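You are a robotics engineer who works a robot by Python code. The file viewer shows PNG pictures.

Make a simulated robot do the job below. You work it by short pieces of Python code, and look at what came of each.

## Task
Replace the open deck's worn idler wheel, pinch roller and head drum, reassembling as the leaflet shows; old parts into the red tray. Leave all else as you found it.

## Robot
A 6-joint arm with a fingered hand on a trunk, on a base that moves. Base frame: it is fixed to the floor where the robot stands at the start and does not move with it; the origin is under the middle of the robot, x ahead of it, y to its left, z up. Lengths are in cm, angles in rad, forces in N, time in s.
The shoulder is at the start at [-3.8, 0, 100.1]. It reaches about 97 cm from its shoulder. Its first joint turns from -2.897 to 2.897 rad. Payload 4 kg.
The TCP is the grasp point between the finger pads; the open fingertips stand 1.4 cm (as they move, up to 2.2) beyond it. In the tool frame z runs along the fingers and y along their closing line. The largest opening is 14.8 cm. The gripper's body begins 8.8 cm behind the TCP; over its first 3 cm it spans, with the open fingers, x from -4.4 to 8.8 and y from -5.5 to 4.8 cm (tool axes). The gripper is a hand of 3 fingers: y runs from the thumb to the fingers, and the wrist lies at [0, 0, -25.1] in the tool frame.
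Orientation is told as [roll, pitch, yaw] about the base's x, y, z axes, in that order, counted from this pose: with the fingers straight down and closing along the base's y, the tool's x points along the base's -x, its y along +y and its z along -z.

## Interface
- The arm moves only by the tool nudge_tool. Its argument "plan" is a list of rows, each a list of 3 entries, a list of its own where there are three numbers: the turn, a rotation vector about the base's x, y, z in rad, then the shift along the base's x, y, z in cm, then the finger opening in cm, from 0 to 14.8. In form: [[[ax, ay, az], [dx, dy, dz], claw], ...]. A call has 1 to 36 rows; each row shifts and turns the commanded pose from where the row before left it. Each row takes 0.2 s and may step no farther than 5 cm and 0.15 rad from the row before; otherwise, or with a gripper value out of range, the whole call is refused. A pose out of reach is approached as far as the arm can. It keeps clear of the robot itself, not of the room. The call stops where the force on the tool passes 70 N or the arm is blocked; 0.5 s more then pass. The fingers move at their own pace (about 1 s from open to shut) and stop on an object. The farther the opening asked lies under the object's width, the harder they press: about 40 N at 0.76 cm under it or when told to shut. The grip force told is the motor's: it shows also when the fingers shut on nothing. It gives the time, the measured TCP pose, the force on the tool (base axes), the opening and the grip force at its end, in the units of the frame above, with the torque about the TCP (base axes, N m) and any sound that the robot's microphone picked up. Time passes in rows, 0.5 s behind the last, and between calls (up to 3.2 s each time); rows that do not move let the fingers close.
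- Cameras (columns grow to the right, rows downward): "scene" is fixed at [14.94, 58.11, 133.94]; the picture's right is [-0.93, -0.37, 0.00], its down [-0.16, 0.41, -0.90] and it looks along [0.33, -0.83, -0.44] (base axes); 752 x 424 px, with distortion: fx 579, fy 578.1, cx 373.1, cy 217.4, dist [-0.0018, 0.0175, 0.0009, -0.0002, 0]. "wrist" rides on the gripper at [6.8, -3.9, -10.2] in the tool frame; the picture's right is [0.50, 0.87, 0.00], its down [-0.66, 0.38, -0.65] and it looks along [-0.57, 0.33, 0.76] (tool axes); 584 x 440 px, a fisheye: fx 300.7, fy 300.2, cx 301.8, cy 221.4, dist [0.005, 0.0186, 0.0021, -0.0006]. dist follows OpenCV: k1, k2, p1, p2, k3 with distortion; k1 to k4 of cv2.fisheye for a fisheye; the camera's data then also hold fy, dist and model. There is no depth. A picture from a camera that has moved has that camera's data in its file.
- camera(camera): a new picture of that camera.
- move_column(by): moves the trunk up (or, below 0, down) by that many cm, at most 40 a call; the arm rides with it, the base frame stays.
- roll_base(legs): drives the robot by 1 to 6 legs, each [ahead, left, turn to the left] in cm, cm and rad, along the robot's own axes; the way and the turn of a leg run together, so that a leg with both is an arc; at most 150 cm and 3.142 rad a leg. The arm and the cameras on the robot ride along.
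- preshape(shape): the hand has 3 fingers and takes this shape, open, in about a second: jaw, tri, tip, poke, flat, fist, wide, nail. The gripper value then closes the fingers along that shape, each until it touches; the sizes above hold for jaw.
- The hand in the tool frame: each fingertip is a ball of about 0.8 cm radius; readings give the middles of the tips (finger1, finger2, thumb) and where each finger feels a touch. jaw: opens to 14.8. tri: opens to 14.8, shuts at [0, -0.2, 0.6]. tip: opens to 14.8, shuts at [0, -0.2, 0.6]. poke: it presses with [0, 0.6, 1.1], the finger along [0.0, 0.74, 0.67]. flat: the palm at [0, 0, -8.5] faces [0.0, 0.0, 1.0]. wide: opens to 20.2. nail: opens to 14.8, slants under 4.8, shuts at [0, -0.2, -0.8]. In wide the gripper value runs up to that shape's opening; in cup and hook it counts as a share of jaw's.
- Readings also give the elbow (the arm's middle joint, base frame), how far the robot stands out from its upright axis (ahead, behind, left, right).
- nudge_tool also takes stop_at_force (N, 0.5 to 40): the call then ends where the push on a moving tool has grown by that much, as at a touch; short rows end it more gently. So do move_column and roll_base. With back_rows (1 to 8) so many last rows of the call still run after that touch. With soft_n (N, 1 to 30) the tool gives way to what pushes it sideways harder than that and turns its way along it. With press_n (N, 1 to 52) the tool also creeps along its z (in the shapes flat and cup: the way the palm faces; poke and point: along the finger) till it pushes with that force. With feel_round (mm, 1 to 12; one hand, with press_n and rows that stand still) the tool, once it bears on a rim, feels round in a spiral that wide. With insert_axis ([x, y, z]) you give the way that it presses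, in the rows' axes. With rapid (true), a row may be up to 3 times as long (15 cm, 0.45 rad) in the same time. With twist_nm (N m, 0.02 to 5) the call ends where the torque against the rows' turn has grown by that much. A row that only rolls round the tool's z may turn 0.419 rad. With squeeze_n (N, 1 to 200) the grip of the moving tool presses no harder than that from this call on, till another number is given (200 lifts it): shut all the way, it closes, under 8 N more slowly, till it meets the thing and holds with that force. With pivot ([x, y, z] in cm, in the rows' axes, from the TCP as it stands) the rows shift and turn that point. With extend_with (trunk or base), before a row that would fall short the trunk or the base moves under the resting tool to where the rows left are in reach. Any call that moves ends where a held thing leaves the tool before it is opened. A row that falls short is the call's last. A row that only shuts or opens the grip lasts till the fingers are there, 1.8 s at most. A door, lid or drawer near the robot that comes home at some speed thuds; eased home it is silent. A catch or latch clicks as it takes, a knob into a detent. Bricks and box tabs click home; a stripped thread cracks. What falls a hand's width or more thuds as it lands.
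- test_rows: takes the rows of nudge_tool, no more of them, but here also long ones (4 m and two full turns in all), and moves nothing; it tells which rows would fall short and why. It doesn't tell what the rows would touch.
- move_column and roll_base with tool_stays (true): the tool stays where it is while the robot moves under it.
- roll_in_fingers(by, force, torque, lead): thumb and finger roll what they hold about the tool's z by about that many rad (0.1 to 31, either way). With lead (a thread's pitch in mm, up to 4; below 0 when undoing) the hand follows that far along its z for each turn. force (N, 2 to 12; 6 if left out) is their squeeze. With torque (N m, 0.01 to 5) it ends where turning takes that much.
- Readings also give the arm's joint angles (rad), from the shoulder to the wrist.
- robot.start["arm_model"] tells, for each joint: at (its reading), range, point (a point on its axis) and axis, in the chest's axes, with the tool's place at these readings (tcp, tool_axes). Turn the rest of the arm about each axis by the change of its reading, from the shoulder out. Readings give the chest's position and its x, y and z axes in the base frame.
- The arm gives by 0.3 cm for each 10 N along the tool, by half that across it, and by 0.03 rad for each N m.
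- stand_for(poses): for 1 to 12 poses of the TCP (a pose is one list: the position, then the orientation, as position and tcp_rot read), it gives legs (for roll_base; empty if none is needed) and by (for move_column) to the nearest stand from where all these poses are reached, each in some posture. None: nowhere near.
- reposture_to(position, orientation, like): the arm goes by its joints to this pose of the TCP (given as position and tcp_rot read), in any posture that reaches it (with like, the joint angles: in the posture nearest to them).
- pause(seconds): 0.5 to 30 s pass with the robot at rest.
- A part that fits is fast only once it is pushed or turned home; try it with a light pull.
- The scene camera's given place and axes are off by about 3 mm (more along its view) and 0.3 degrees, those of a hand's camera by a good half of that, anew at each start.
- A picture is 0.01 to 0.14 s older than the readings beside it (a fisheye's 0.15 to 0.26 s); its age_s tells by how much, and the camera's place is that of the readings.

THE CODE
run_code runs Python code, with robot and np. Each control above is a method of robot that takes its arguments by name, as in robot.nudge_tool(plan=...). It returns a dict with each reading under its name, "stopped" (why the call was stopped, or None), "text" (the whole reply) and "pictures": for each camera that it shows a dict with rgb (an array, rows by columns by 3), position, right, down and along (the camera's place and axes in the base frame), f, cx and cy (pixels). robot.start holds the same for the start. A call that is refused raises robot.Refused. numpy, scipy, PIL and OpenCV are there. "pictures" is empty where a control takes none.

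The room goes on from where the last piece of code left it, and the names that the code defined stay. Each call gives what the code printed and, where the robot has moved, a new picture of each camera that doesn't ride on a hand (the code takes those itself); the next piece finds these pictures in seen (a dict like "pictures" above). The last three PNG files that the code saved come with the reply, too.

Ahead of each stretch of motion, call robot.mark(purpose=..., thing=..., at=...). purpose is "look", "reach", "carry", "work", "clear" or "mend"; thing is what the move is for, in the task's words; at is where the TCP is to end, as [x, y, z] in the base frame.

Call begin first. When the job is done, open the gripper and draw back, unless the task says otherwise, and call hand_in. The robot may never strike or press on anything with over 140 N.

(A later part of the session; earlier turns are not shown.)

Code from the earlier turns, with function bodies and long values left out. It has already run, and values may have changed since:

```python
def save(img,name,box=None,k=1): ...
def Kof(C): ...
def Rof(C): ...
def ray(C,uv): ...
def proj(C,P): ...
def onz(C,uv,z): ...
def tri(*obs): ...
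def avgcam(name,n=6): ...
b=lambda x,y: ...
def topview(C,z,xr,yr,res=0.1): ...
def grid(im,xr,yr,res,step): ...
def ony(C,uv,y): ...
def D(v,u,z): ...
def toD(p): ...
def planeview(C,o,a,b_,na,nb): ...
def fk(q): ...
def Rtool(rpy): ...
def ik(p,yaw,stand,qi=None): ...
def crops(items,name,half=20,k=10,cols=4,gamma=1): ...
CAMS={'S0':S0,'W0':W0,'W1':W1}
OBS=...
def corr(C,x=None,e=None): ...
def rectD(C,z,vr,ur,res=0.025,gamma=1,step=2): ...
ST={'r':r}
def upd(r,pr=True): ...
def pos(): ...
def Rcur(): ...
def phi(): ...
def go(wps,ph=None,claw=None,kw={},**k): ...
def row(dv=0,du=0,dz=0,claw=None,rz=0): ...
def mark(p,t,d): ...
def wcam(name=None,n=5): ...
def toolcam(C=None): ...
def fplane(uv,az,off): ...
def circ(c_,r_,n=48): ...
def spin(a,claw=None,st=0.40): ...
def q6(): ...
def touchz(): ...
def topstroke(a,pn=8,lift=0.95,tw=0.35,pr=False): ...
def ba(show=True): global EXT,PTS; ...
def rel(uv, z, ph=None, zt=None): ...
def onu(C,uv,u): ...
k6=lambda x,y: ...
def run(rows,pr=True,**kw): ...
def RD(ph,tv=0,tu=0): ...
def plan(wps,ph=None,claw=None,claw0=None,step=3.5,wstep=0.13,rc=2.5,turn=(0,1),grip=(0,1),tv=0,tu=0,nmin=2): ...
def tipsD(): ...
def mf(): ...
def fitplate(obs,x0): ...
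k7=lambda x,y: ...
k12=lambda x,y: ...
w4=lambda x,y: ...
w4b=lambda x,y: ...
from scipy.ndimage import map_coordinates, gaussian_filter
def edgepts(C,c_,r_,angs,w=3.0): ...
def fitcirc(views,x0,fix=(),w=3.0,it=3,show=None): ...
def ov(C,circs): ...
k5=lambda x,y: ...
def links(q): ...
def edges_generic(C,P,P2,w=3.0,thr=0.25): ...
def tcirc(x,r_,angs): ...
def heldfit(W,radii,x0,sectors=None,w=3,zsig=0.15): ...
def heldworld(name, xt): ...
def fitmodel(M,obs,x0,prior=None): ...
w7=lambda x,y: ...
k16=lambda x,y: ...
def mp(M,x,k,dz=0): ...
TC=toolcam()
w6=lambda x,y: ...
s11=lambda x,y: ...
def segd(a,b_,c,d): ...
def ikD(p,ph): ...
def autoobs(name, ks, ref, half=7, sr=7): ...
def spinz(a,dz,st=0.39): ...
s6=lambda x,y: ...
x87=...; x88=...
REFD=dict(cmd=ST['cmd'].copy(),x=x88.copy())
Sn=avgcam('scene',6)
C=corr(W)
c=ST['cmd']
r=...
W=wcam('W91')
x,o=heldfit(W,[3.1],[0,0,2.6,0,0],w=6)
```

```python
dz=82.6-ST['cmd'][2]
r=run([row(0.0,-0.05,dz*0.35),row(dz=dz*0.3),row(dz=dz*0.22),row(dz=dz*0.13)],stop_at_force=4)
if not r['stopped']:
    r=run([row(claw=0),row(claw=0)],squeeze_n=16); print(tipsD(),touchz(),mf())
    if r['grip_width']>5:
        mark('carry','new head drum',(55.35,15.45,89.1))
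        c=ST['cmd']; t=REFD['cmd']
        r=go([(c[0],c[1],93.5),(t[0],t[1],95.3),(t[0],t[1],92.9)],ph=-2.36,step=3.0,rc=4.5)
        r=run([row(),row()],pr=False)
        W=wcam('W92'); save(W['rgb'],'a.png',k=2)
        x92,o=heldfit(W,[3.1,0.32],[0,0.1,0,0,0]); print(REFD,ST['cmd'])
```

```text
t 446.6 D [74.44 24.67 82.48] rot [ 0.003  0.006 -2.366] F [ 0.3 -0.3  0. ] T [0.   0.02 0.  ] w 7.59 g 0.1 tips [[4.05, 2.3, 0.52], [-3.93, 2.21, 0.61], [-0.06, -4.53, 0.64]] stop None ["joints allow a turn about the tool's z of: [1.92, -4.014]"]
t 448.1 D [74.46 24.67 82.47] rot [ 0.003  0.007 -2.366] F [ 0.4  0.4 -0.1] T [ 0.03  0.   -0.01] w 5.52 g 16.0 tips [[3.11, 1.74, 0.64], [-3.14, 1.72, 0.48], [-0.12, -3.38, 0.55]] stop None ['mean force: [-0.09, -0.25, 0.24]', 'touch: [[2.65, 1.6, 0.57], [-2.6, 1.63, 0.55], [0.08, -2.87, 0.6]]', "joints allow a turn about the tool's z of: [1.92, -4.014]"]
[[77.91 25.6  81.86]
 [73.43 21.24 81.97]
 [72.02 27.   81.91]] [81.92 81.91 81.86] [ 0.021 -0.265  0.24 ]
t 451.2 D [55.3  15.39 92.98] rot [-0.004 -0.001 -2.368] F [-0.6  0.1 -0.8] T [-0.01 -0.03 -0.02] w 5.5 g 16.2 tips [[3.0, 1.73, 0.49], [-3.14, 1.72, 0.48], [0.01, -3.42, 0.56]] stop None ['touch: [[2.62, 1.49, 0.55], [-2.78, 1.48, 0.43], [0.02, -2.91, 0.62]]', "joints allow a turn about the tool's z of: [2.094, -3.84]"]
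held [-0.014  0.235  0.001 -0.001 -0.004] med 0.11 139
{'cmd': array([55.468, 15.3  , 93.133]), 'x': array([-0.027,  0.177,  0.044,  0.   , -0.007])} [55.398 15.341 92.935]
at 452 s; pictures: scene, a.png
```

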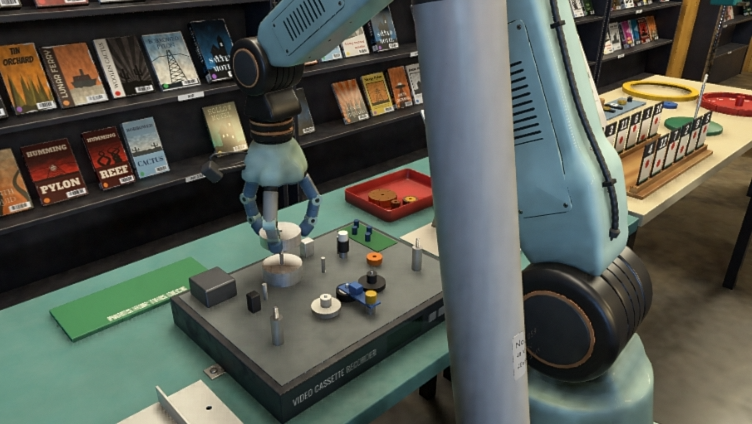

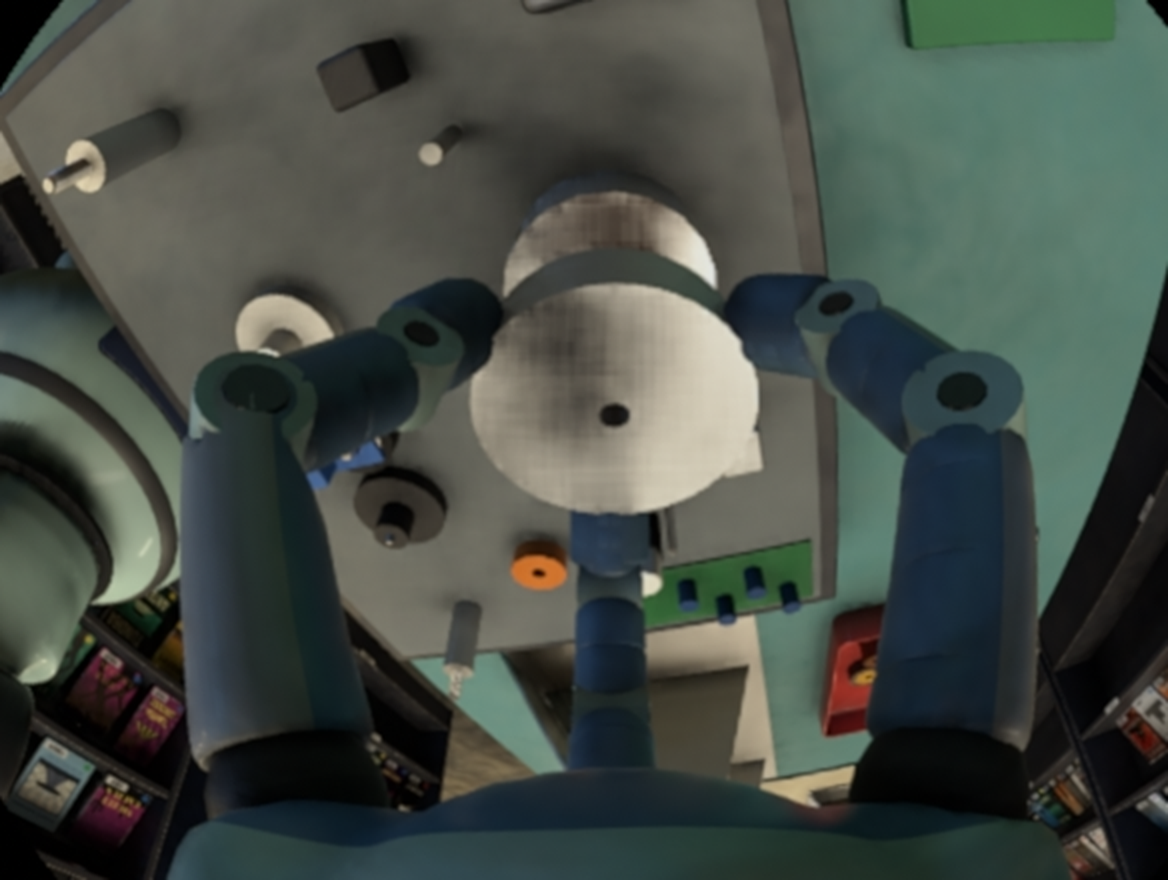

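```python
OBS['W88']=autoobs('W88',['pinL','knobP','nutL','hubR'],'W86')
OBS['W92']=autoobs('W92',['pinL','knobP','nutL','hubR'],'W86')
OBS['W87']=autoobs('W87',['pinL','knobP','pinR','hubR'],'W86')
ba(False)
for k,xx in (('W87',x87),('W88',x88),('W92',x92)): print(k,heldworld(k,xx[:3]).round(2),heldworld(k,xx[:3]+[0,0,1.8]).round(2),EXT[k].round(3))
print(toD(PTS['knob']))
for k in ('W88','W92'):
    Cw=corr(CAMS[k],e=EXT[k]); fitcirc([(Cw,(10,140))],[55.33,15.46,87.45,3.1],fix=(2,3))
Sn=avgcam('scene',8); Cs=corr(Sn); CAMS['S16']=Sn
t=heldworld('W92',x92[:3])
o1=ov(Cs,[(t[0],t[1],t[2],3.1),(t[0],t[1],t[2]-1.8,3.1),(55.33,15.46,87.45,3.1),(55.33,15.46,90.45,0.25)])
crops([(Cs,(281,252),'s',o1)],'a.png',half=40,k=10,cols=1)
```

```text
W88 pinL [215.2  76.6] 0.99; W88 knobP [266.4 285.2] 0.99; W88 nutL [23.8 90.6] 0.92; W88 hubR [192.2 267.9] 0.96; 
W92 pinL [215.6  76.9] 0.99; W92 knobP [268.8 286.3] 0.99; W92 nutL [23.9 92.2] 0.94; W92 hubR [193.8 269.4] 0.9; 
W87 pinL [191.3  98.4] 0.98; W87 knobP [263.2 321.3] 0.99; W87 pinR [274.8 270.1] 0.99; W87 hubR [180.6 306.2] 0.88; 
W87 [55.37 15.39 89.23] [55.35 15.38 87.43] [-0.04   0.057 -0.046  0.001  0.002  0.002]
W88 [55.42 15.42 93.19] [55.42 15.41 91.39] [-0.045  0.014 -0.067 -0.     0.     0.001]
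W92 [55.39 15.36 93.07] [55.38 15.35 91.27] [-0.023 -0.014  0.061 -0.     0.001  0.003]
[55.336 15.436 90.621]
circle [55.34 15.44 87.45  3.1 ] med res 0.11 22
circle [55.32 15.44 87.45  3.1 ] med res 0.21 22
at 452 s; pictures: a.png
```

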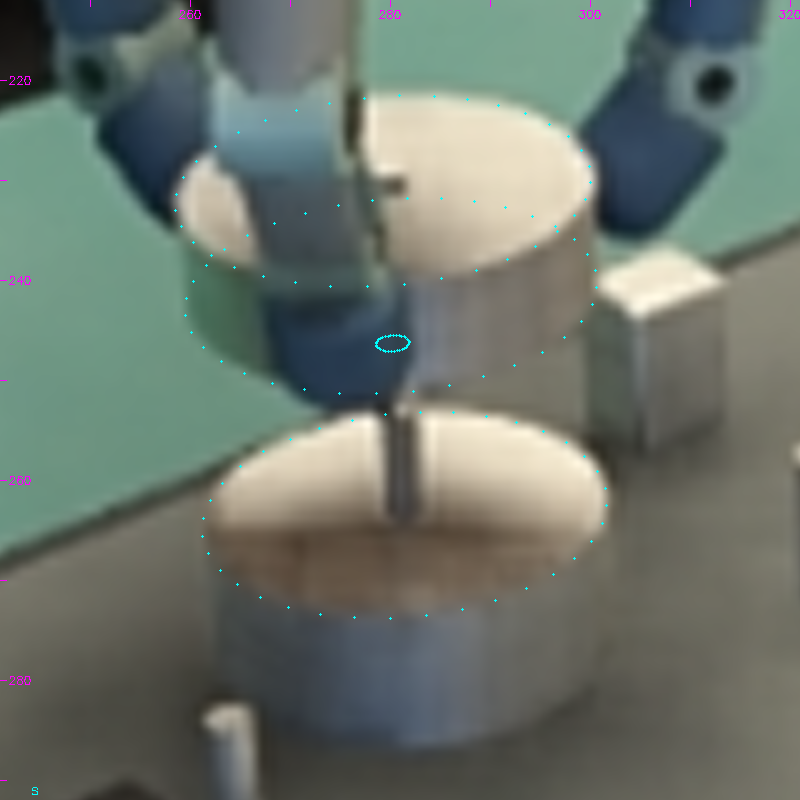

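```python
r=run([row(-0.04,0.06,-0.4),row(dz=-0.3),row(dz=-0.25),row(dz=-0.3),row(dz=-0.45),row(dz=-0.5),row(dz=-0.5),row(dz=-0.45),row(dz=-0.35),row(dz=-0.3),row(dz=-0.25),row(dz=-0.25)],stop_at_force=4)
print(tipsD(),ST['cmd'])
W=wcam('W93'); save(W['rgb'],'b.png',box=(184,90,424,290),k=4)
Sn=avgcam('scene',8); Cs=corr(Sn)
o1=ov(Cs,[(55.33,15.44,89.27,3.1),(55.33,15.46,87.45,3.1)])
crops([(Cs,(281,262),'s',o1)],'a.png',half=36,k=10,cols=1)
```

```text
t 454.7 D [55.44 15.51 89.16] rot [-0.004 -0.002 -2.368] F [0.  0.  0.8] T [-0.04  0.01  0.  ] w 5.5 g 16.0 tips [[3.0, 1.73, 0.49], [-3.23, 1.8, 0.45], [0.01, -3.42, 0.56]] stop stopped in row 12: the force on the tool changed by as much as was asked; the commanded pose now lies on the row's line, as far along as the tool got ['touch: [[2.56, 1.64, 0.43], [-2.67, 1.49, 0.55], [-0.01, -2.97, 0.46]]', "joints allow a turn about the tool's z of: [2.094, -3.84]", "stopped in row 12: the force on the tool changed by as much as was asked; the commanded pose now lies on the row's line, as far along as the tool got"]
[[58.79 16.37 88.66]
 [54.38 11.96 88.71]
 [53.05 17.96 88.61]] [55.358 15.401 89.16 ]
at 455 s; pictures: scene, b.png, a.png
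```

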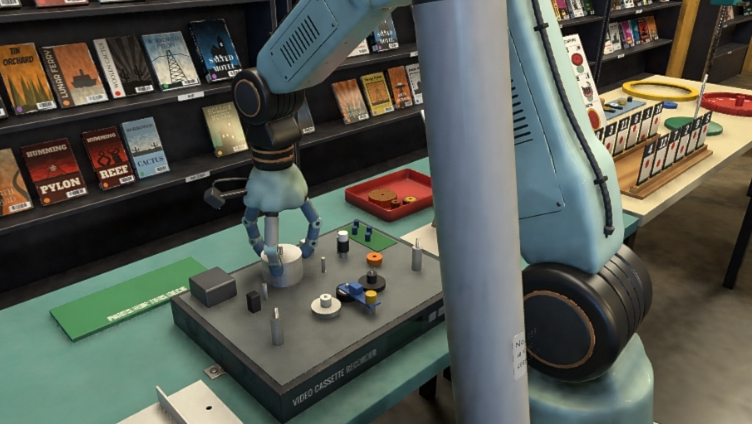

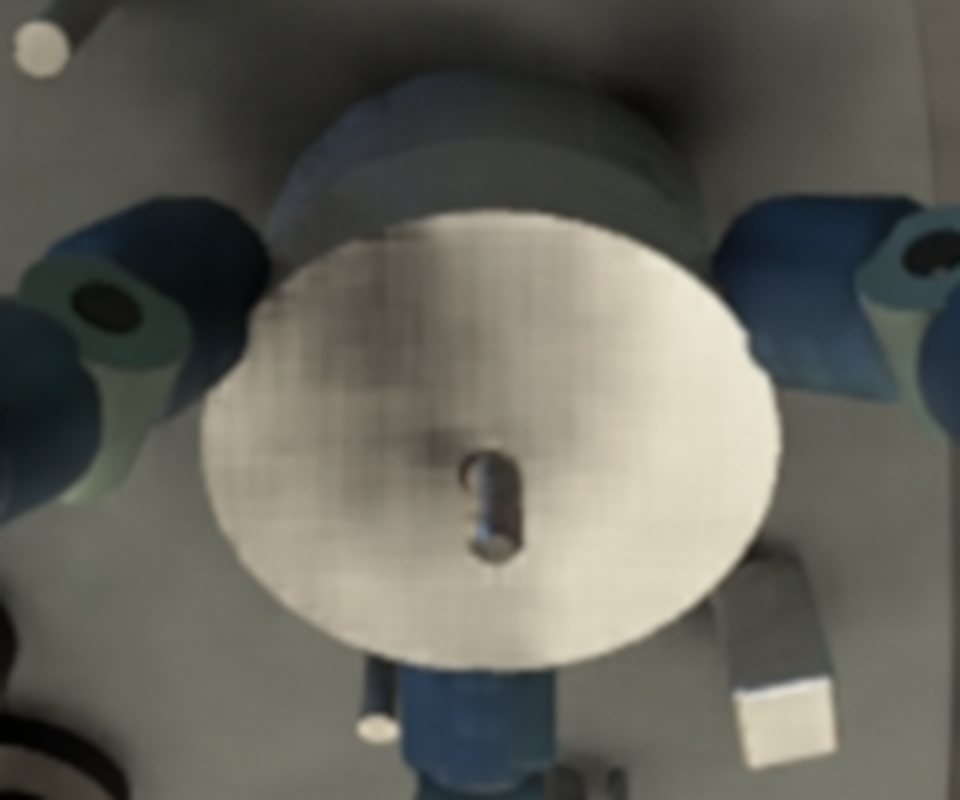

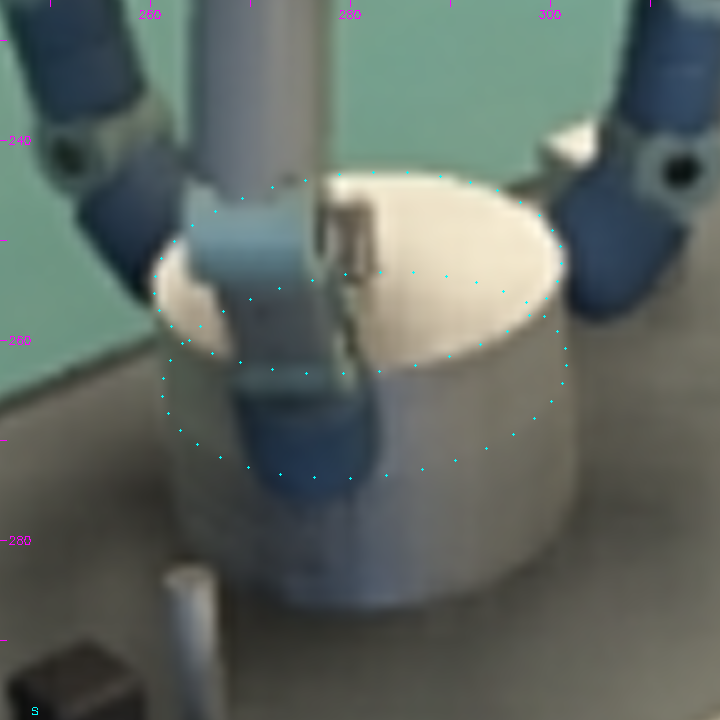

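```python
mark('clear','new head drum',(55.35,15.45,92.5))
r=run([row(claw=7.3)])
mark('reach','orange knob',(48.3,2.3,86.6))
c=ST['cmd']
r=go([(c[0],c[1],93.6),(48.4,2.22,93.2),(48.4,2.22,88.6)],ph=-1.571,claw=3.5,step=2.5,rc=2,turn=(0.18,0.75),grip=(0.2,0.65))
r=run([row()],pr=False)
W=wcam('W94'); save(W['rgb'],'b.png',box=(230,100,390,260),k=6)
x,o=heldfit(W,[1.28,0.31],[0,0,2.3,0,0],w=5); print(toD(Rtool(r['tcp_rot'])@x[:3]),pos(),ST['cmd'])
```

```text
t 455.8 D [55.43 15.49 89.13] rot [-0.004 -0.001 -2.368] F [ 0.5 -0.6  0.4] T [0.   0.02 0.  ] w 7.34 g 0.1 tips [[3.83, 2.34, 0.53], [-3.89, 2.19, 0.58], [-0.03, -4.45, 0.56]] stop None ['mean force: [0.22, 0.01, 0.59]', "joints allow a turn about the tool's z of: [2.094, -3.84]"]
t 458.8 D [48.47  2.3  88.53] rot [ 0.001  0.002 -1.571] F [ 0.5  0.4 -0.3] T [-0.01 -0.04 -0.01] w 3.52 g 0.1 tips [[2.21, 1.2, 0.6], [-2.25, 1.37, 0.61], [0.05, -2.44, 0.57]] stop None ["joints allow a turn about the tool's z of: [3.142, -2.618]"]
held [-0.047  0.079  2.283 -0.005 -0.01 ] med 0.1 145
[ 0.081 -0.042 -2.283] [48.482  2.305 88.55 ] [48.434  2.257 88.574]
at 459 s; pictures: scene, b.png
```

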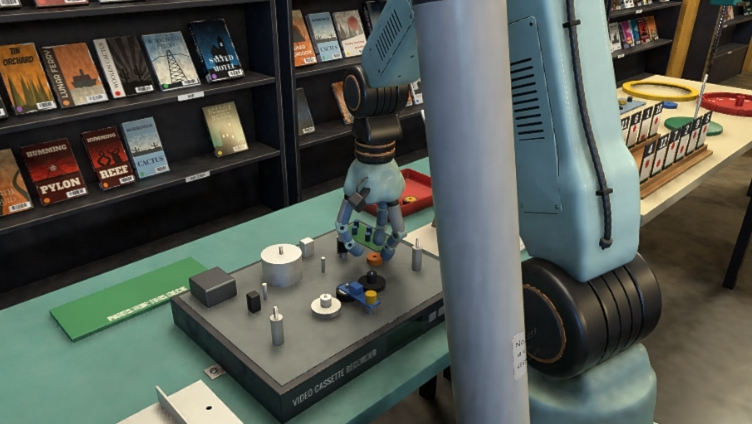

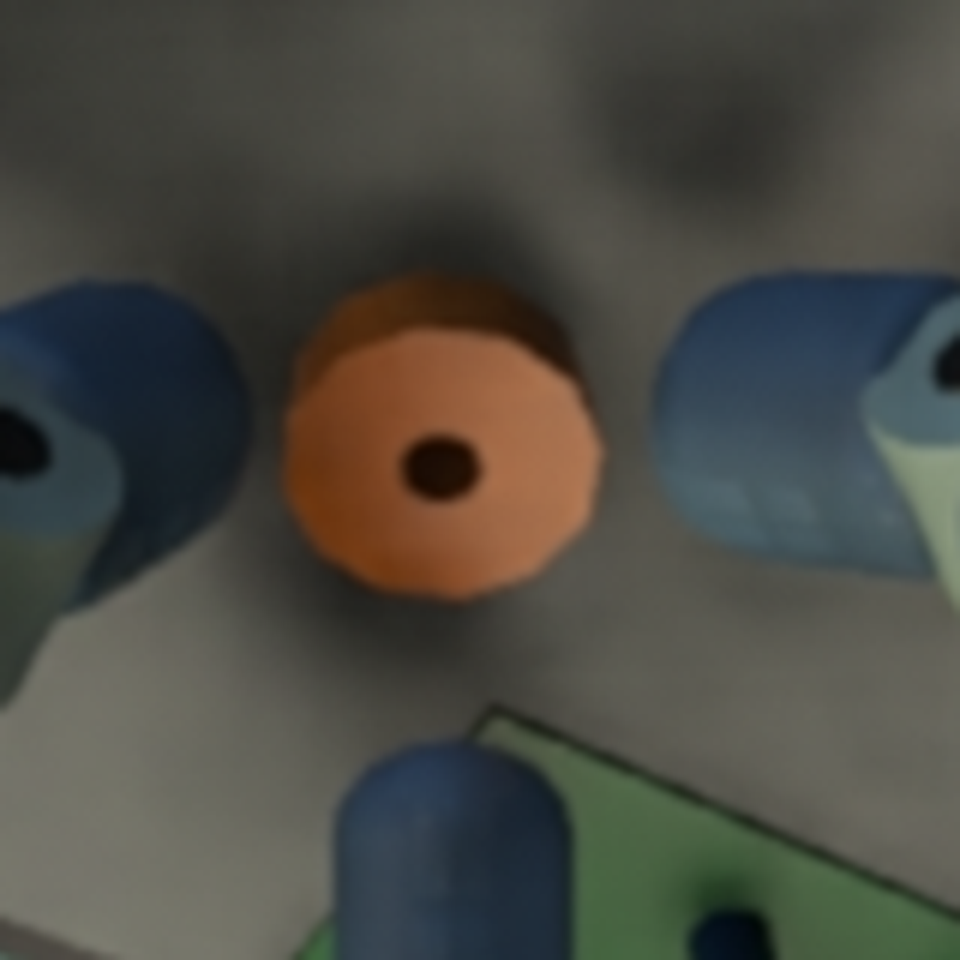

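```python
r=run([row(0,0,-0.8),row(dz=-0.6),row(dz=-0.4),row(dz=-0.2)],stop_at_force=3)
rows=[row(claw=0),row(claw=0)] if not r['stopped'] else [row(dz=0.06),row(claw=0),row(claw=0)]
r=run(rows,squeeze_n=16); print(tipsD(),touchz(),mf())
W=wcam('W95'); x,o=heldfit(W,[1.28,0.31],[0,0.1,0.28,0,0])
if r['grip_width']>1.6 and r['grasp_force']>9:
    mark('carry','orange knob',(55.35,15.45,91.1))
    c=ST['cmd']
    r=go([(c[0],c[1],93.4),(55.37,15.38,93.8),(55.37,15.38,92.8)],ph=1.3,step=2.5,rc=2,wstep=0.147,turn=(0.22,0.99))
    r=run([row(),row()],pr=False); print(q6())
    W=wcam('W96'); save(W['rgb'],'a.png',k=2); save(W['rgb'],'b.png',box=(230,100,390,260),k=6)
    x96,o=heldfit(W,[1.28,0.31],[0,0.1,0.28,0,0])
```

```text
t 460.4 D [48.35  2.39 86.45] rot [ 0.001  0.002 -1.571] F [-0.6 -0.5  0.4] T [-0.03  0.01  0.01] w 3.52 g 0.1 tips [[2.21, 1.2, 0.6], [-2.25, 1.37, 0.61], [0.05, -2.44, 0.57]] stop None ["joints allow a turn about the tool's z of: [3.142, -2.618]"]
t 461.9 D [48.36  2.38 86.47] rot [ 0.001  0.002 -1.571] F [-0.2 -0.6  0.5] T [-0.03  0.02 -0.04] w 2.1 g 15.8 tips [[1.51, 0.76, 0.44], [-1.6, 0.9, 0.49], [0.06, -1.67, 0.48]] stop None ['mean force: [0.07, -0.1, 0.12]', 'touch: [[1.02, 0.7, 0.54], [-1.2, 0.72, 0.4], [-0.14, -1.14, 0.46]]', "joints allow a turn about the tool's z of: [3.142, -2.618]"]
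[[49.12  3.89 86.03]
 [49.26  0.78 85.98]
 [46.69  2.44 85.99]] [85.93 86.07 86.01] [ 0.105 -0.062  0.12 ]
held [-0.098  0.25   0.15  -0.007  0.024] med 0.17 62
t 468.0 D [55.34 15.18 92.66] rot [-0.004 -0.001  1.301] F [-0.3 -0.5  0.2] T [-0.01  0.    0.03] w 1.95 g 16.0 tips [[1.3, 0.85, 0.52], [-1.66, 0.99, 0.53], [-0.01, -1.3, 0.38]] stop None ['touch: [[0.8, 0.61, 0.5], [-1.28, 0.67, 0.5], [-0.03, -1.06, 0.36]]', "joints allow a turn about the tool's z of: [5.76, -0.175]"]
-2.731
held [-0.266  0.219  0.567  0.015  0.013] med 0.22 107
at 469 s; pictures: scene, a.png, b.png
```

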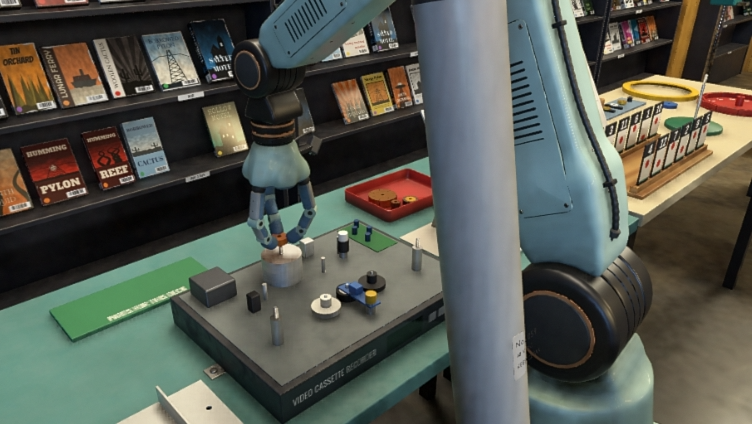

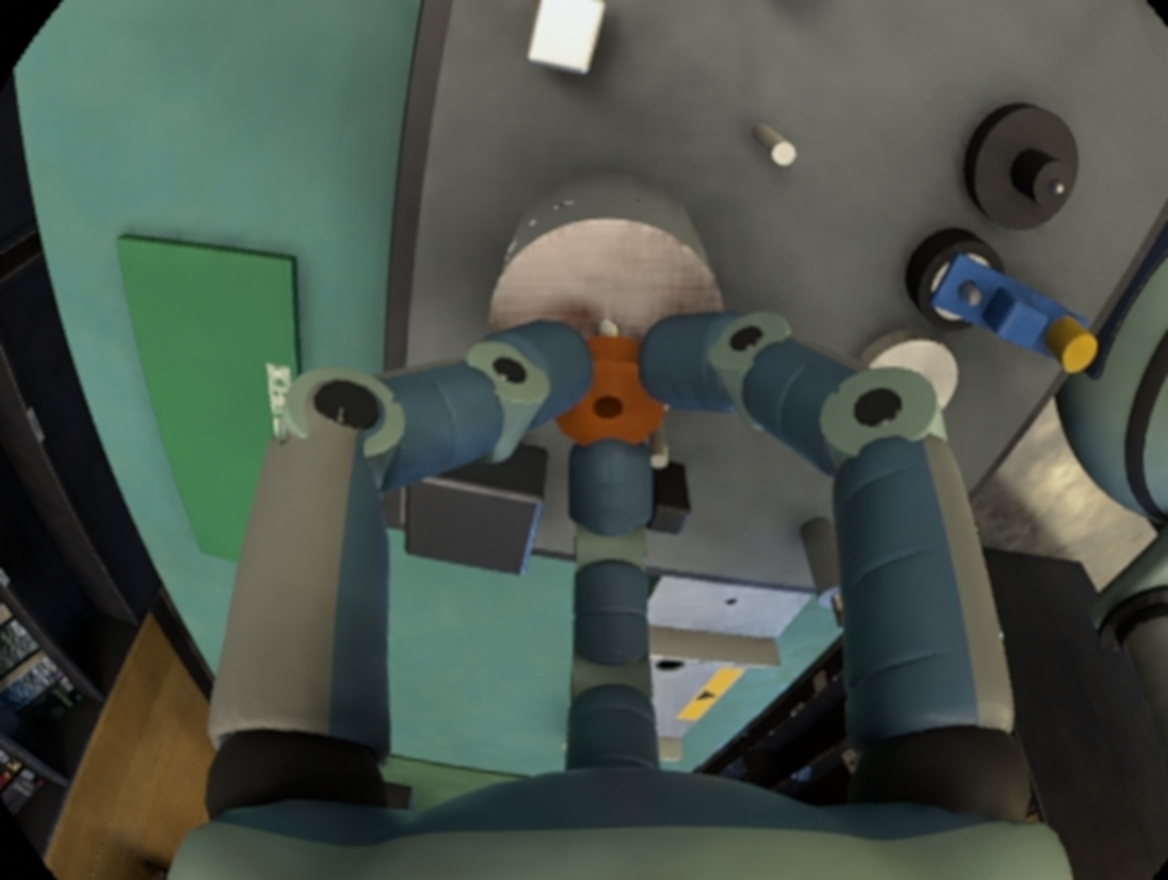

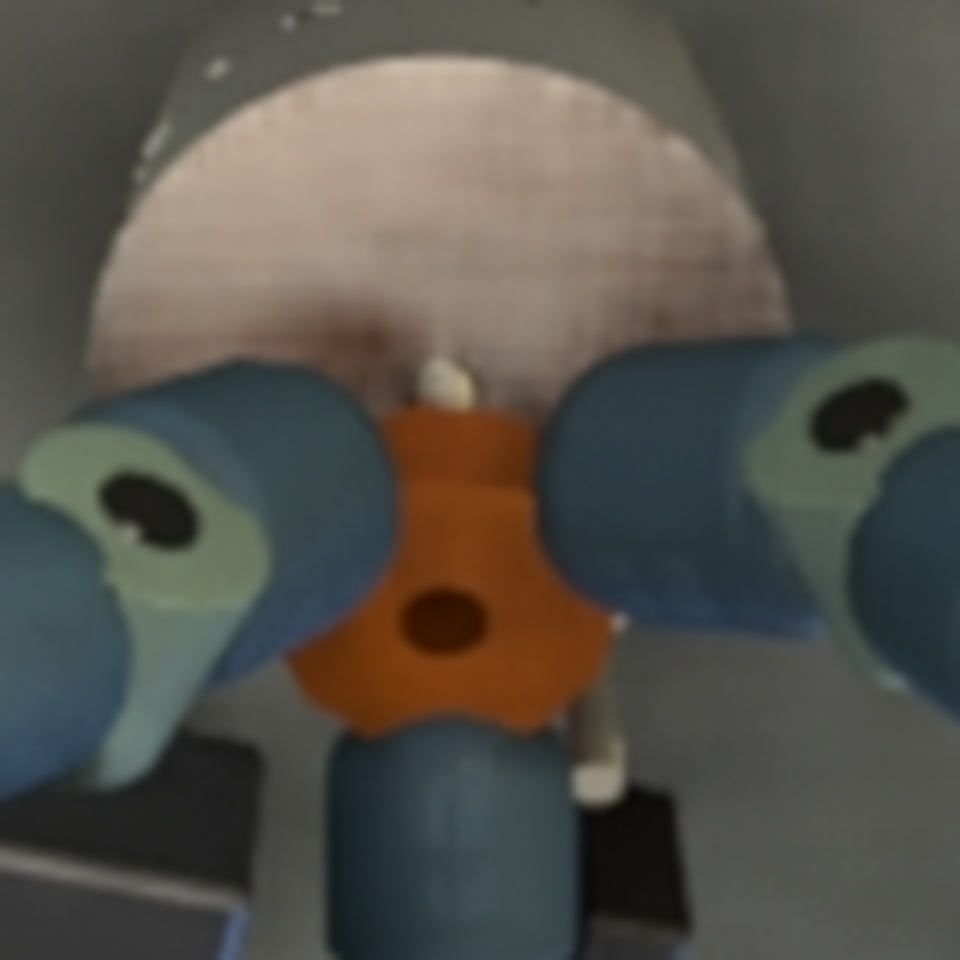

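```python
OBS['W96']={'pinR':b(783,154),'hubR':b(1059,188),'ycap':b(1077,351)}
OBS['W96'].update(autoobs('W96',['pinR'],'W72'))
del OBS['W96']['ycap']
ba(False)
Cw=corr(W,e=EXT['W96'])
xd=fitcirc([(Cw,(-150,0))],[55.33,15.44,89.27,3.1],fix=(2,3))
print('tcp',heldworld('W96',[0,0,0]),ST['cmd'])
for h in (0.3,0.4,0.5,0.6): 
    p=onz(TC,w6(444,622),h); print(h,p,heldworld('W96',p))
print(heldworld('W96',x96[:3]),toD(PTS['knob']))
Sn=avgcam('scene',8); Cs=corr(Sn); t=heldworld('W96',x96[:3])
o1=ov(Cs,[(t[0],t[1],t[2],1.28),(t[0],t[1],t[2]-1.0,1.28),(55.33,15.44,89.27,3.1),(55.33,15.44,90.45,0.22)])
crops([(Cs,(281,242),'s',o1),(W,(304,190),'w',np.vstack([o,proj(Cw,[D(55.33,15.44,z) for z in np.arange(89.27,92,0.2)])]))],'a.png',half=36,k=10,cols=2)
```

```text
W96 pinR [391.3  76.1] 0.98; 
circle [55.27 15.46 89.27  3.1 ] med res 0.11 25
tcp [55.323 15.336 92.866] [55.358 15.289 92.744]
0.3 [-0.09   0.119  0.3  ] [55.234 15.456 92.567]
0.4 [-0.155  0.158  0.4  ] [55.215 15.53  92.467]
0.5 [-0.221  0.196  0.5  ] [55.195 15.605 92.368]
0.6 [-0.287  0.235  0.6  ] [55.176 15.679 92.268]
[55.186 15.654 92.301] [55.35  15.424 90.623]
at 469 s; pictures: a.png
```

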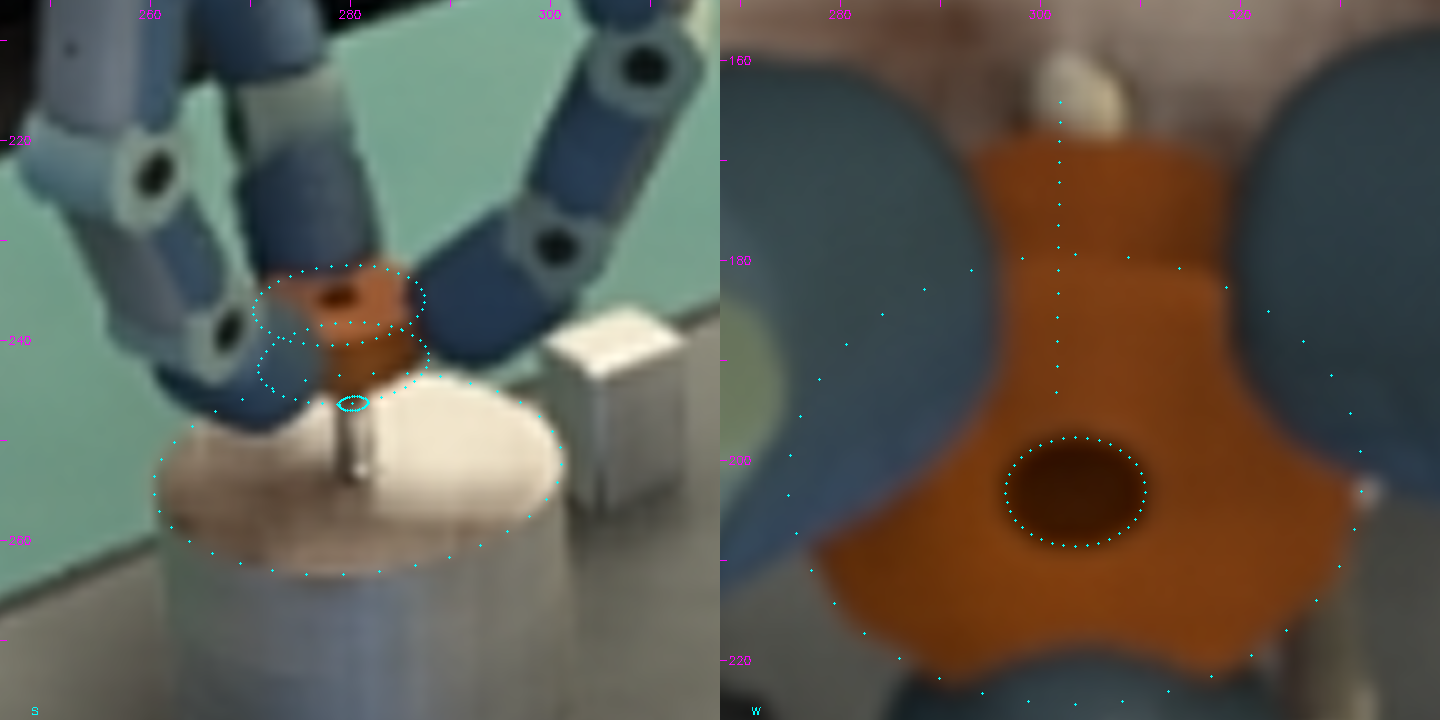

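```python
P1,e1=tri((Cs,(278.9,235.7)),(Cw,(303.5,203.2))); print(toD(P1),e1)
print('stud w',toD(onz(Cw,(304.0,164.2),89.27)),'stud s',toD(onz(Cs,(280.7,253.2),89.27)),toD(onz(Cs,(280.3,247.5),90.2)))
print('drum s',fitcirc([(Cs,(0,360))],[55.33,15.44,89.27,3.1],fix=(2,3)))
print('drum both',fitcirc([(Cs,(0,360)),(Cw,(-150,0))],[55.33,15.44,89.27,3.1],fix=(3,)))
for z in (92.3,92.4,92.5): print(z,toD(onz(Cs,(278.9,235.7),z)),toD(onz(Cw,(303.5,203.2),z)))
```

```text
[55.215 15.603 92.391] [array([0.1, 0. ]), array([-0.3,  0.3])]
stud w [55.229 15.412 89.27 ] stud s [55.299 15.486 89.27 ] [55.407 15.408 90.2  ]
circle [55.32 15.43 89.27  3.1 ] med res 0.19 48
drum s [55.318 15.432 89.27   3.1  ]
circle [55.27 15.45 89.29  3.1 ] med res 0.19 73
drum both [55.271 15.451 89.292  3.1  ]
92.3 [55.382 15.513 92.3  ] [55.187 15.654 92.3  ]
92.4 [55.225 15.618 92.4  ] [55.206 15.579 92.4  ]
92.5 [55.067 15.722 92.5  ] [55.225 15.504 92.5  ]
at 469 s; pictures: none, as the robot has not moved
```

```python
r=run([row(0.06,-0.16,-0.2),row(dz=-0.25),row(dz=-0.2),row(dz=-0.25),row(dz=-0.3),row(dz=-0.25),row(dz=-0.2),row(dz=-0.15),row(dz=-0.15)],stop_at_force=3.5)
print(tipsD(),ST['cmd'])
W=wcam('W97'); 
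Sn=avgcam('scene',8); Cs=corr(Sn)
o1=ov(Cs,[(55.33,15.44,90.95,1.28),(55.33,15.44,89.27,3.1)])
crops([(Cs,(281,246),'s',o1),(W,(304,195),'w')],'a.png',half=36,k=10,cols=2)
```

```text
t 471.0 D [55.48 15.21 91.23] rot [-0.005 -0.001  1.301] F [-0.5  0.6  0.5] T [ 0.04 -0.02 -0.03] w 2.03 g 15.6 tips [[1.3, 0.85, 0.52], [-1.68, 1.09, 0.48], [-0.01, -1.39, 0.46]] stop stopped in row 8: the force on the tool changed by as much as was asked; the commanded pose now lies on the row's line, as far along as the tool got ['touch: [[0.93, 0.72, 0.48], [-1.19, 0.67, 0.47], [-0.06, -1.09, 0.47]]', "joints allow a turn about the tool's z of: [5.76, -0.175]", "stopped in row 8: the force on the tool changed by as much as was asked; the commanded pose now lies on the row's line, as far along as the tool got"]
[[54.32 14.18 90.7 ]
 [54.88 17.12 90.75]
 [56.83 14.85 90.78]] [55.418 15.129 91.23 ]
at 471 s; pictures: scene, a.png
```

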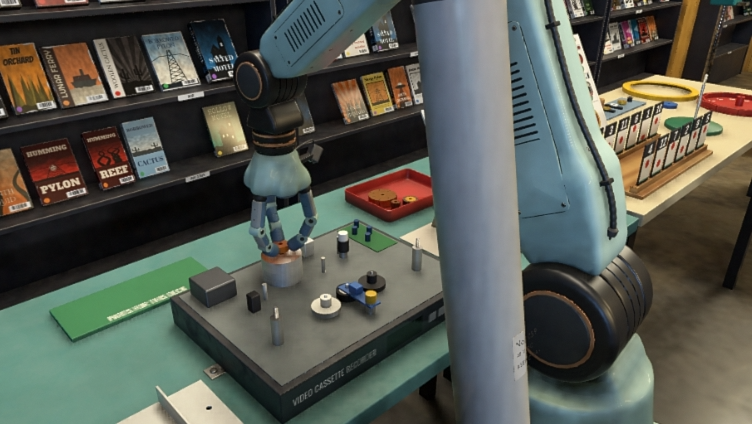

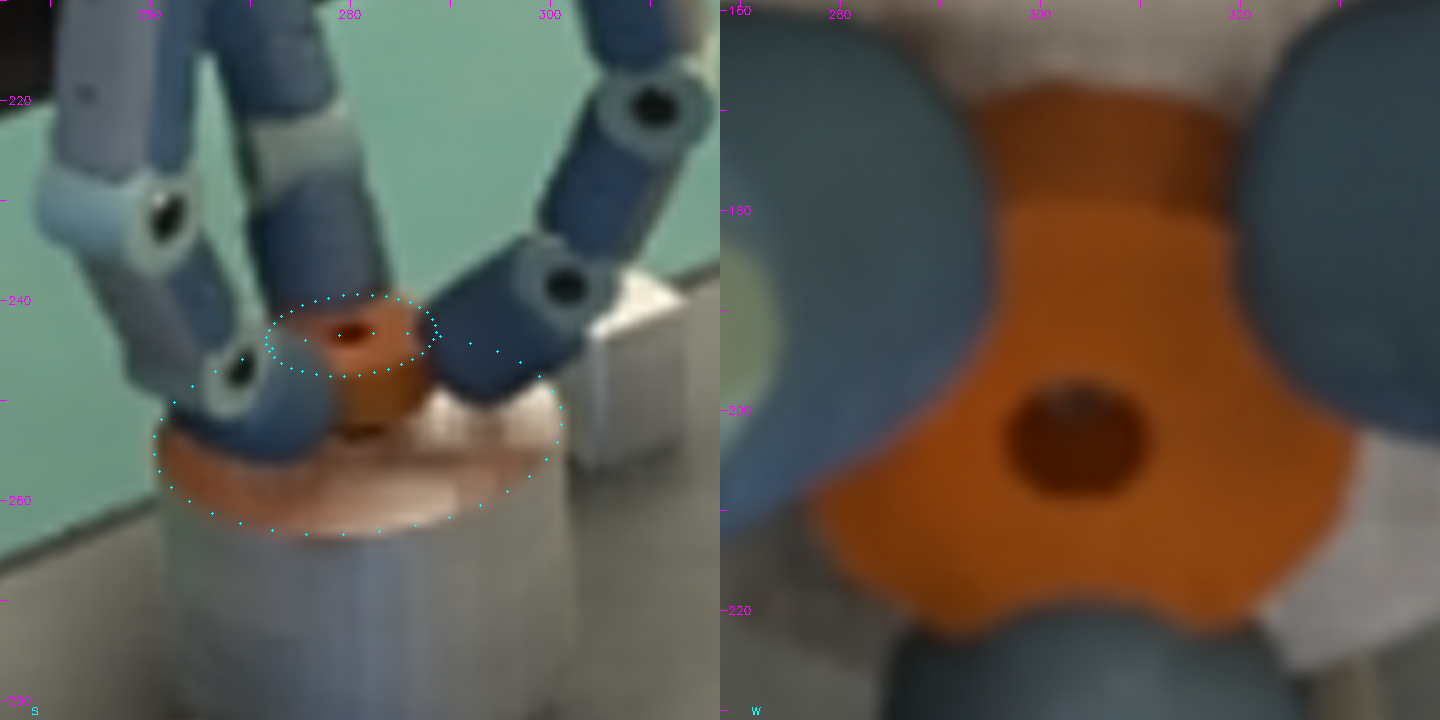

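```python
mark('work','orange knob',(55.37,15.35,90.9))
r=run([row(claw=3.4),row(-0.05,0.2,-0.2,claw=3.4),row(claw=0)],squeeze_n=20); print(tipsD(),touchz(),ST['cmd'])
W=wcam('W98'); x,o=heldfit(W,[1.28,0.31],[0,0.1,0.1,0,0])
r=run([row(dz=-0.08)]+spinz(-5.45,-0.1)+[row(),row()],twist_nm=0.25); print(tipsD(),touchz(),q6(),mf())
W=wcam('W99'); x,o=heldfit(W,[1.28,0.31],[0,0.1,0.1,0,0])
crops([(CAMS['W98'],(304,200),'before'),(W,(304,200),'after')],'a.png',half=36,k=10,cols=2)
```

```text
t 473.1 D [55.34 15.41 91.06] rot [-0.004 -0.001  1.301] F [-0.4 -0.3  0.6] T [ 0.   -0.03 -0.01] w 2.3 g 14.3 tips [[1.69, 0.74, 0.52], [-1.49, 0.81, 0.51], [-0.01, -1.83, 0.47]] stop None ['touch: [[1.04, 0.61, 0.51], [-1.02, 0.61, 0.49], [-0.04, -1.29, 0.42]]', "joints allow a turn about the tool's z of: [5.76, -0.175]"]
[[54.18 13.98 90.54]
 [54.96 17.06 90.55]
 [57.11 14.93 90.6 ]] [90.55 90.57 90.65] [55.361 15.349 91.037]
held [ 0.013  0.138  0.341  0.014 -0.002] med 0.28 143
t 476.7 D [55.41 15.28 90.89] rot [-0.004  0.     2.13 ] F [ 1.4 -0.   2.1] T [0.01 0.   0.01] w 2.3 g 20.5 tips [[1.39, 0.98, 0.49], [-1.49, 0.81, 0.51], [-0.06, -1.66, 0.47]] stop None ['mean force: [0.17, -0.34, 2.5]', 'touch: [[0.96, 0.68, 0.51], [-1.09, 0.6, 0.51], [-0.09, -1.24, 0.49]]', "joints allow a turn about the tool's z of: [0.175, -5.585]"]
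[[55.32 13.58 90.4 ]
 [53.94 16.11 90.38]
 [56.79 16.21 90.43]] [90.38 90.38 90.4 ] 2.717 [ 0.295 -0.24   2.5  ]
held [-0.146  0.214  0.307 -0.005 -0.016] med 0.29 123
at 477 s; pictures: scene, a.png
```

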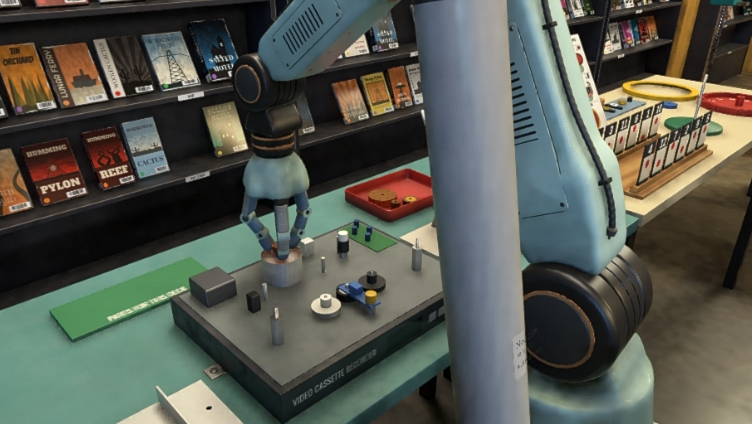

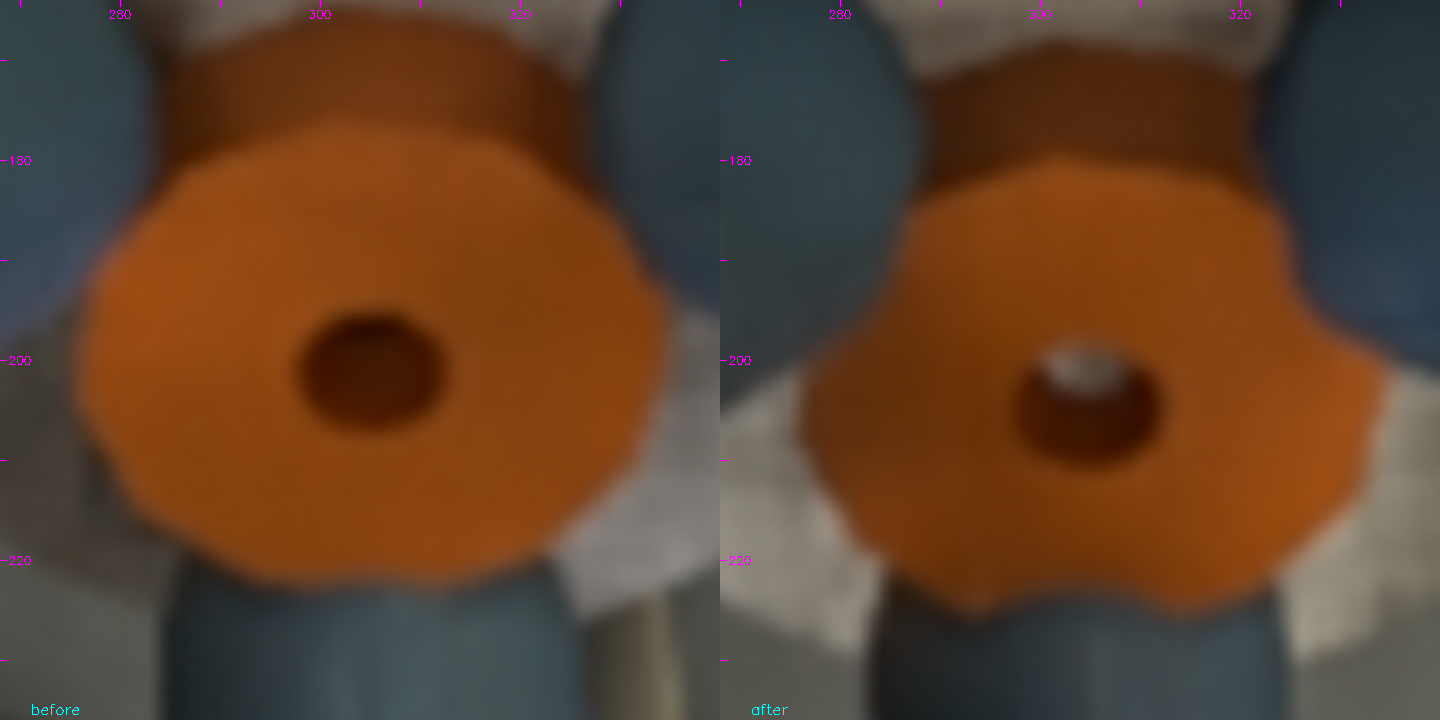

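```python
def studview(names,fn='a.png'):
    crops([(CAMS[n],(304,203),n) for n in names],fn,half=14,k=12,cols=len(names),gamma=0.8)
r=run([row(dz=0.05,claw=3.4),row(claw=3.4)],pr=False)
r=run(spin(5.45)+[row(claw=0)]); print(tipsD(),touchz(),q6(),ST['cmd'])
r=run(spinz(-5.45,-0.07)+[row(),row()],twist_nm=0.15); print(tipsD(),touchz(),q6(),mf())
W=wcam('W100'); x,o=heldfit(W,[1.28,0.31],[0,0.1,0.2,0,0])
studview(['W80','W81','W82','W99','W100'])
```

```text
t 482.4 D [55.46 15.29 90.69] rot [-0.007 -0.001  1.305] F [ 1.6 -1.8  0.3] T [ 0.02 -0.04 -0.02] w 2.15 g 20.2 tips [[1.56, 0.92, 0.53], [-1.45, 0.84, 0.4], [-0.01, -1.7, 0.48]] stop None ['touch: [[1.03, 0.71, 0.49], [-1.07, 0.75, 0.42], [-0.12, -1.2, 0.4]]', "joints allow a turn about the tool's z of: [5.76, -0.175]"]
[[54.17 14.02 90.15]
 [55.03 16.91 90.29]
 [57.11 14.85 90.22]] [90.19 90.27 90.3 ] -2.733 [55.363 15.367 90.901]
t 485.9 D [55.47 15.27 90.76] rot [-0.004 -0.006  2.129] F [4.1 0.6 0. ] T [ 0.02 -0.01  0.02] w 2.14 g 19.8 tips [[1.56, 0.92, 0.53], [-1.68, 0.88, 0.56], [-0.01, -1.7, 0.48]] stop None ['mean force: [2.83, -1.49, 0.26]', 'touch: [[0.97, 0.74, 0.61], [-1.16, 0.65, 0.51], [-0.08, -1.13, 0.49]]', "joints allow a turn about the tool's z of: [0.175, -5.585]"]
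[[55.51 13.46 90.22]
 [53.83 16.23 90.21]
 [56.91 16.18 90.29]] [90.14 90.25 90.28] 2.712 [ 3.193 -0.191  0.26 ]
held [-0.153  0.216  0.192 -0.003 -0.009] med 0.22 127
at 486 s; pictures: scene, a.png
```

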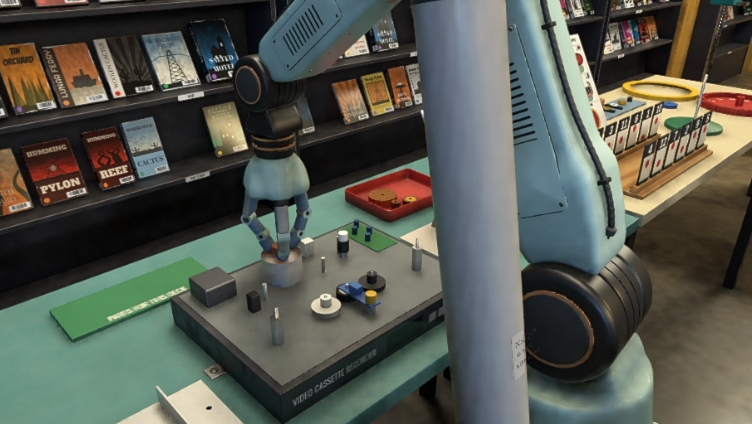

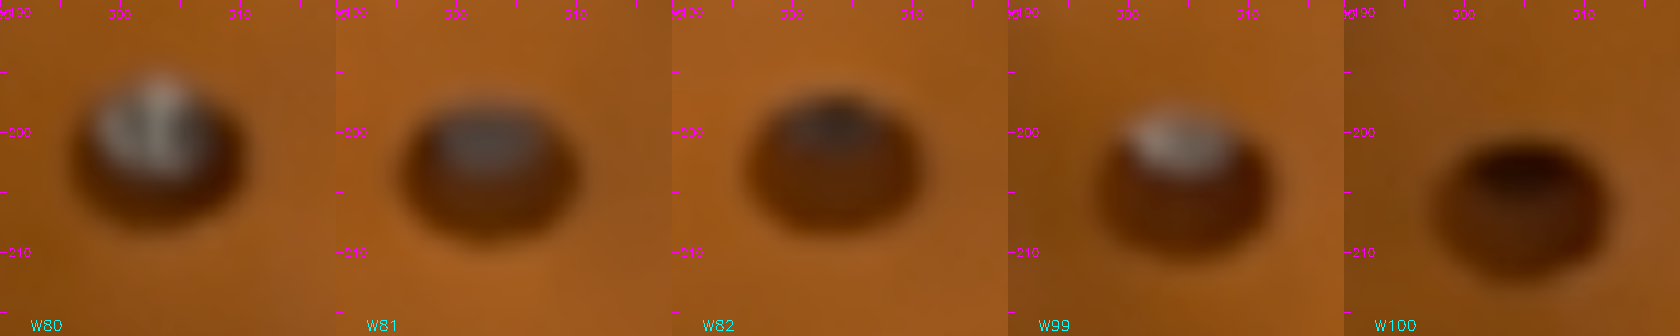

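```python
fig=[]
for n in ['W80','W81','W82','W83','W97','W98','W99','W100']:
    Wn=CAMS[n]
    import io,contextlib
    with contextlib.redirect_stdout(io.StringIO()):
        xk,o=heldfit(Wn,[0.31],[-0.05,0.12,0.25,0,0],zsig=0.01,w=4)
        xd,o2=heldfit(Wn,[3.1],[0,0.05,1.6,0,0],sectors=[[(-75,15)]],w=5)
    c=proj(TC,xk[:3])[0]
    g=Wn['rgb'].astype(float); ys=c[1]+np.arange(-8,8.1,0.5)
    prof=np.array([[np.mean([map_coordinates(g[...,k],[[y],[c[0]+dx]],order=1)[0] for dx in(-1.5,0,1.5)]) for k in range(3)] for y in ys])
    ratio=(prof[:,2]+4)/(prof[:,0]+4)
    print(n,c.round(1),'R',prof[4:22,0].round(0).astype(int),'B',prof[4:22,2].round(0).astype(int))
Sn=avgcam('scene',8); Cs=corr(Sn)
o1=ov(Cs,[(55.33,15.44,90.6,1.28),(55.33,15.44,89.27,3.1)])
crops([(Cs,(281,246),'s',o1),(W,(304,195),'w')],'a.png',half=36,k=10,cols=2)
```

```text
W80 [303.1 202.2] R [117 113 107 100  93  86  82  81  80  81  81  80  77  73  67  60  55  53] B [55 63 68 68 68 65 64 64 63 64 63 60 54 46 36 24 14  8]
W81 [302.8 203.6] R [106  93  81  70  65  60  60  60  61  62  63  63  63  63  64  65  66  67] B [32 33 34 35 36 38 39 40 38 36 31 26 19 13  9  6  4  3]
W82 [303.5 203. ] R [97 79 62 54 47 47 47 49 52 56 59 62 64 66 67 68 68 68] B [21 18 16 17 18 19 20 18 16 13 10  7  5  4  3  3  2  1]
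W83 [304.6 202.3] R [107  94  83  74  68  65  63  62  61  61  62  63  64  65  65  66  67  67] B [29 28 28 28 28 26 23 18 13  8  5  3  2  2  2  1  1  0]
W97 [303.7 203.2] R [102  89  78  69  63  61  61  62  63  64  65  67  68  68  69  69  69  69] B [24 23 22 21 20 18 16 13 10  7  5  4  3  2  2  2  2  1]
W98 [305.2 201.3] R [94 75 62 51 49 52 55 59 62 63 65 65 66 67 68 69 70 70] B [9 2 0 0 0 0 1 2 3 2 2 2 2 2 2 2 2 1]
W99 [304.7 204.8] R [113 107 102  98  95  92  88  83  77  71  64  60  58  58  59  60  61  62] B [44 50 56 61 64 64 60 53 44 33 21 13  7  4  3  2  2  1]
W100 [304.8 206.7] R [77 61 45 34 29 26 28 30 35 40 45 50 53 56 57 58 58 59] B [6 2 1 0 0 0 0 1 1 2 3 3 4 4 3 3 2 2]
at 486 s; pictures: a.png
```

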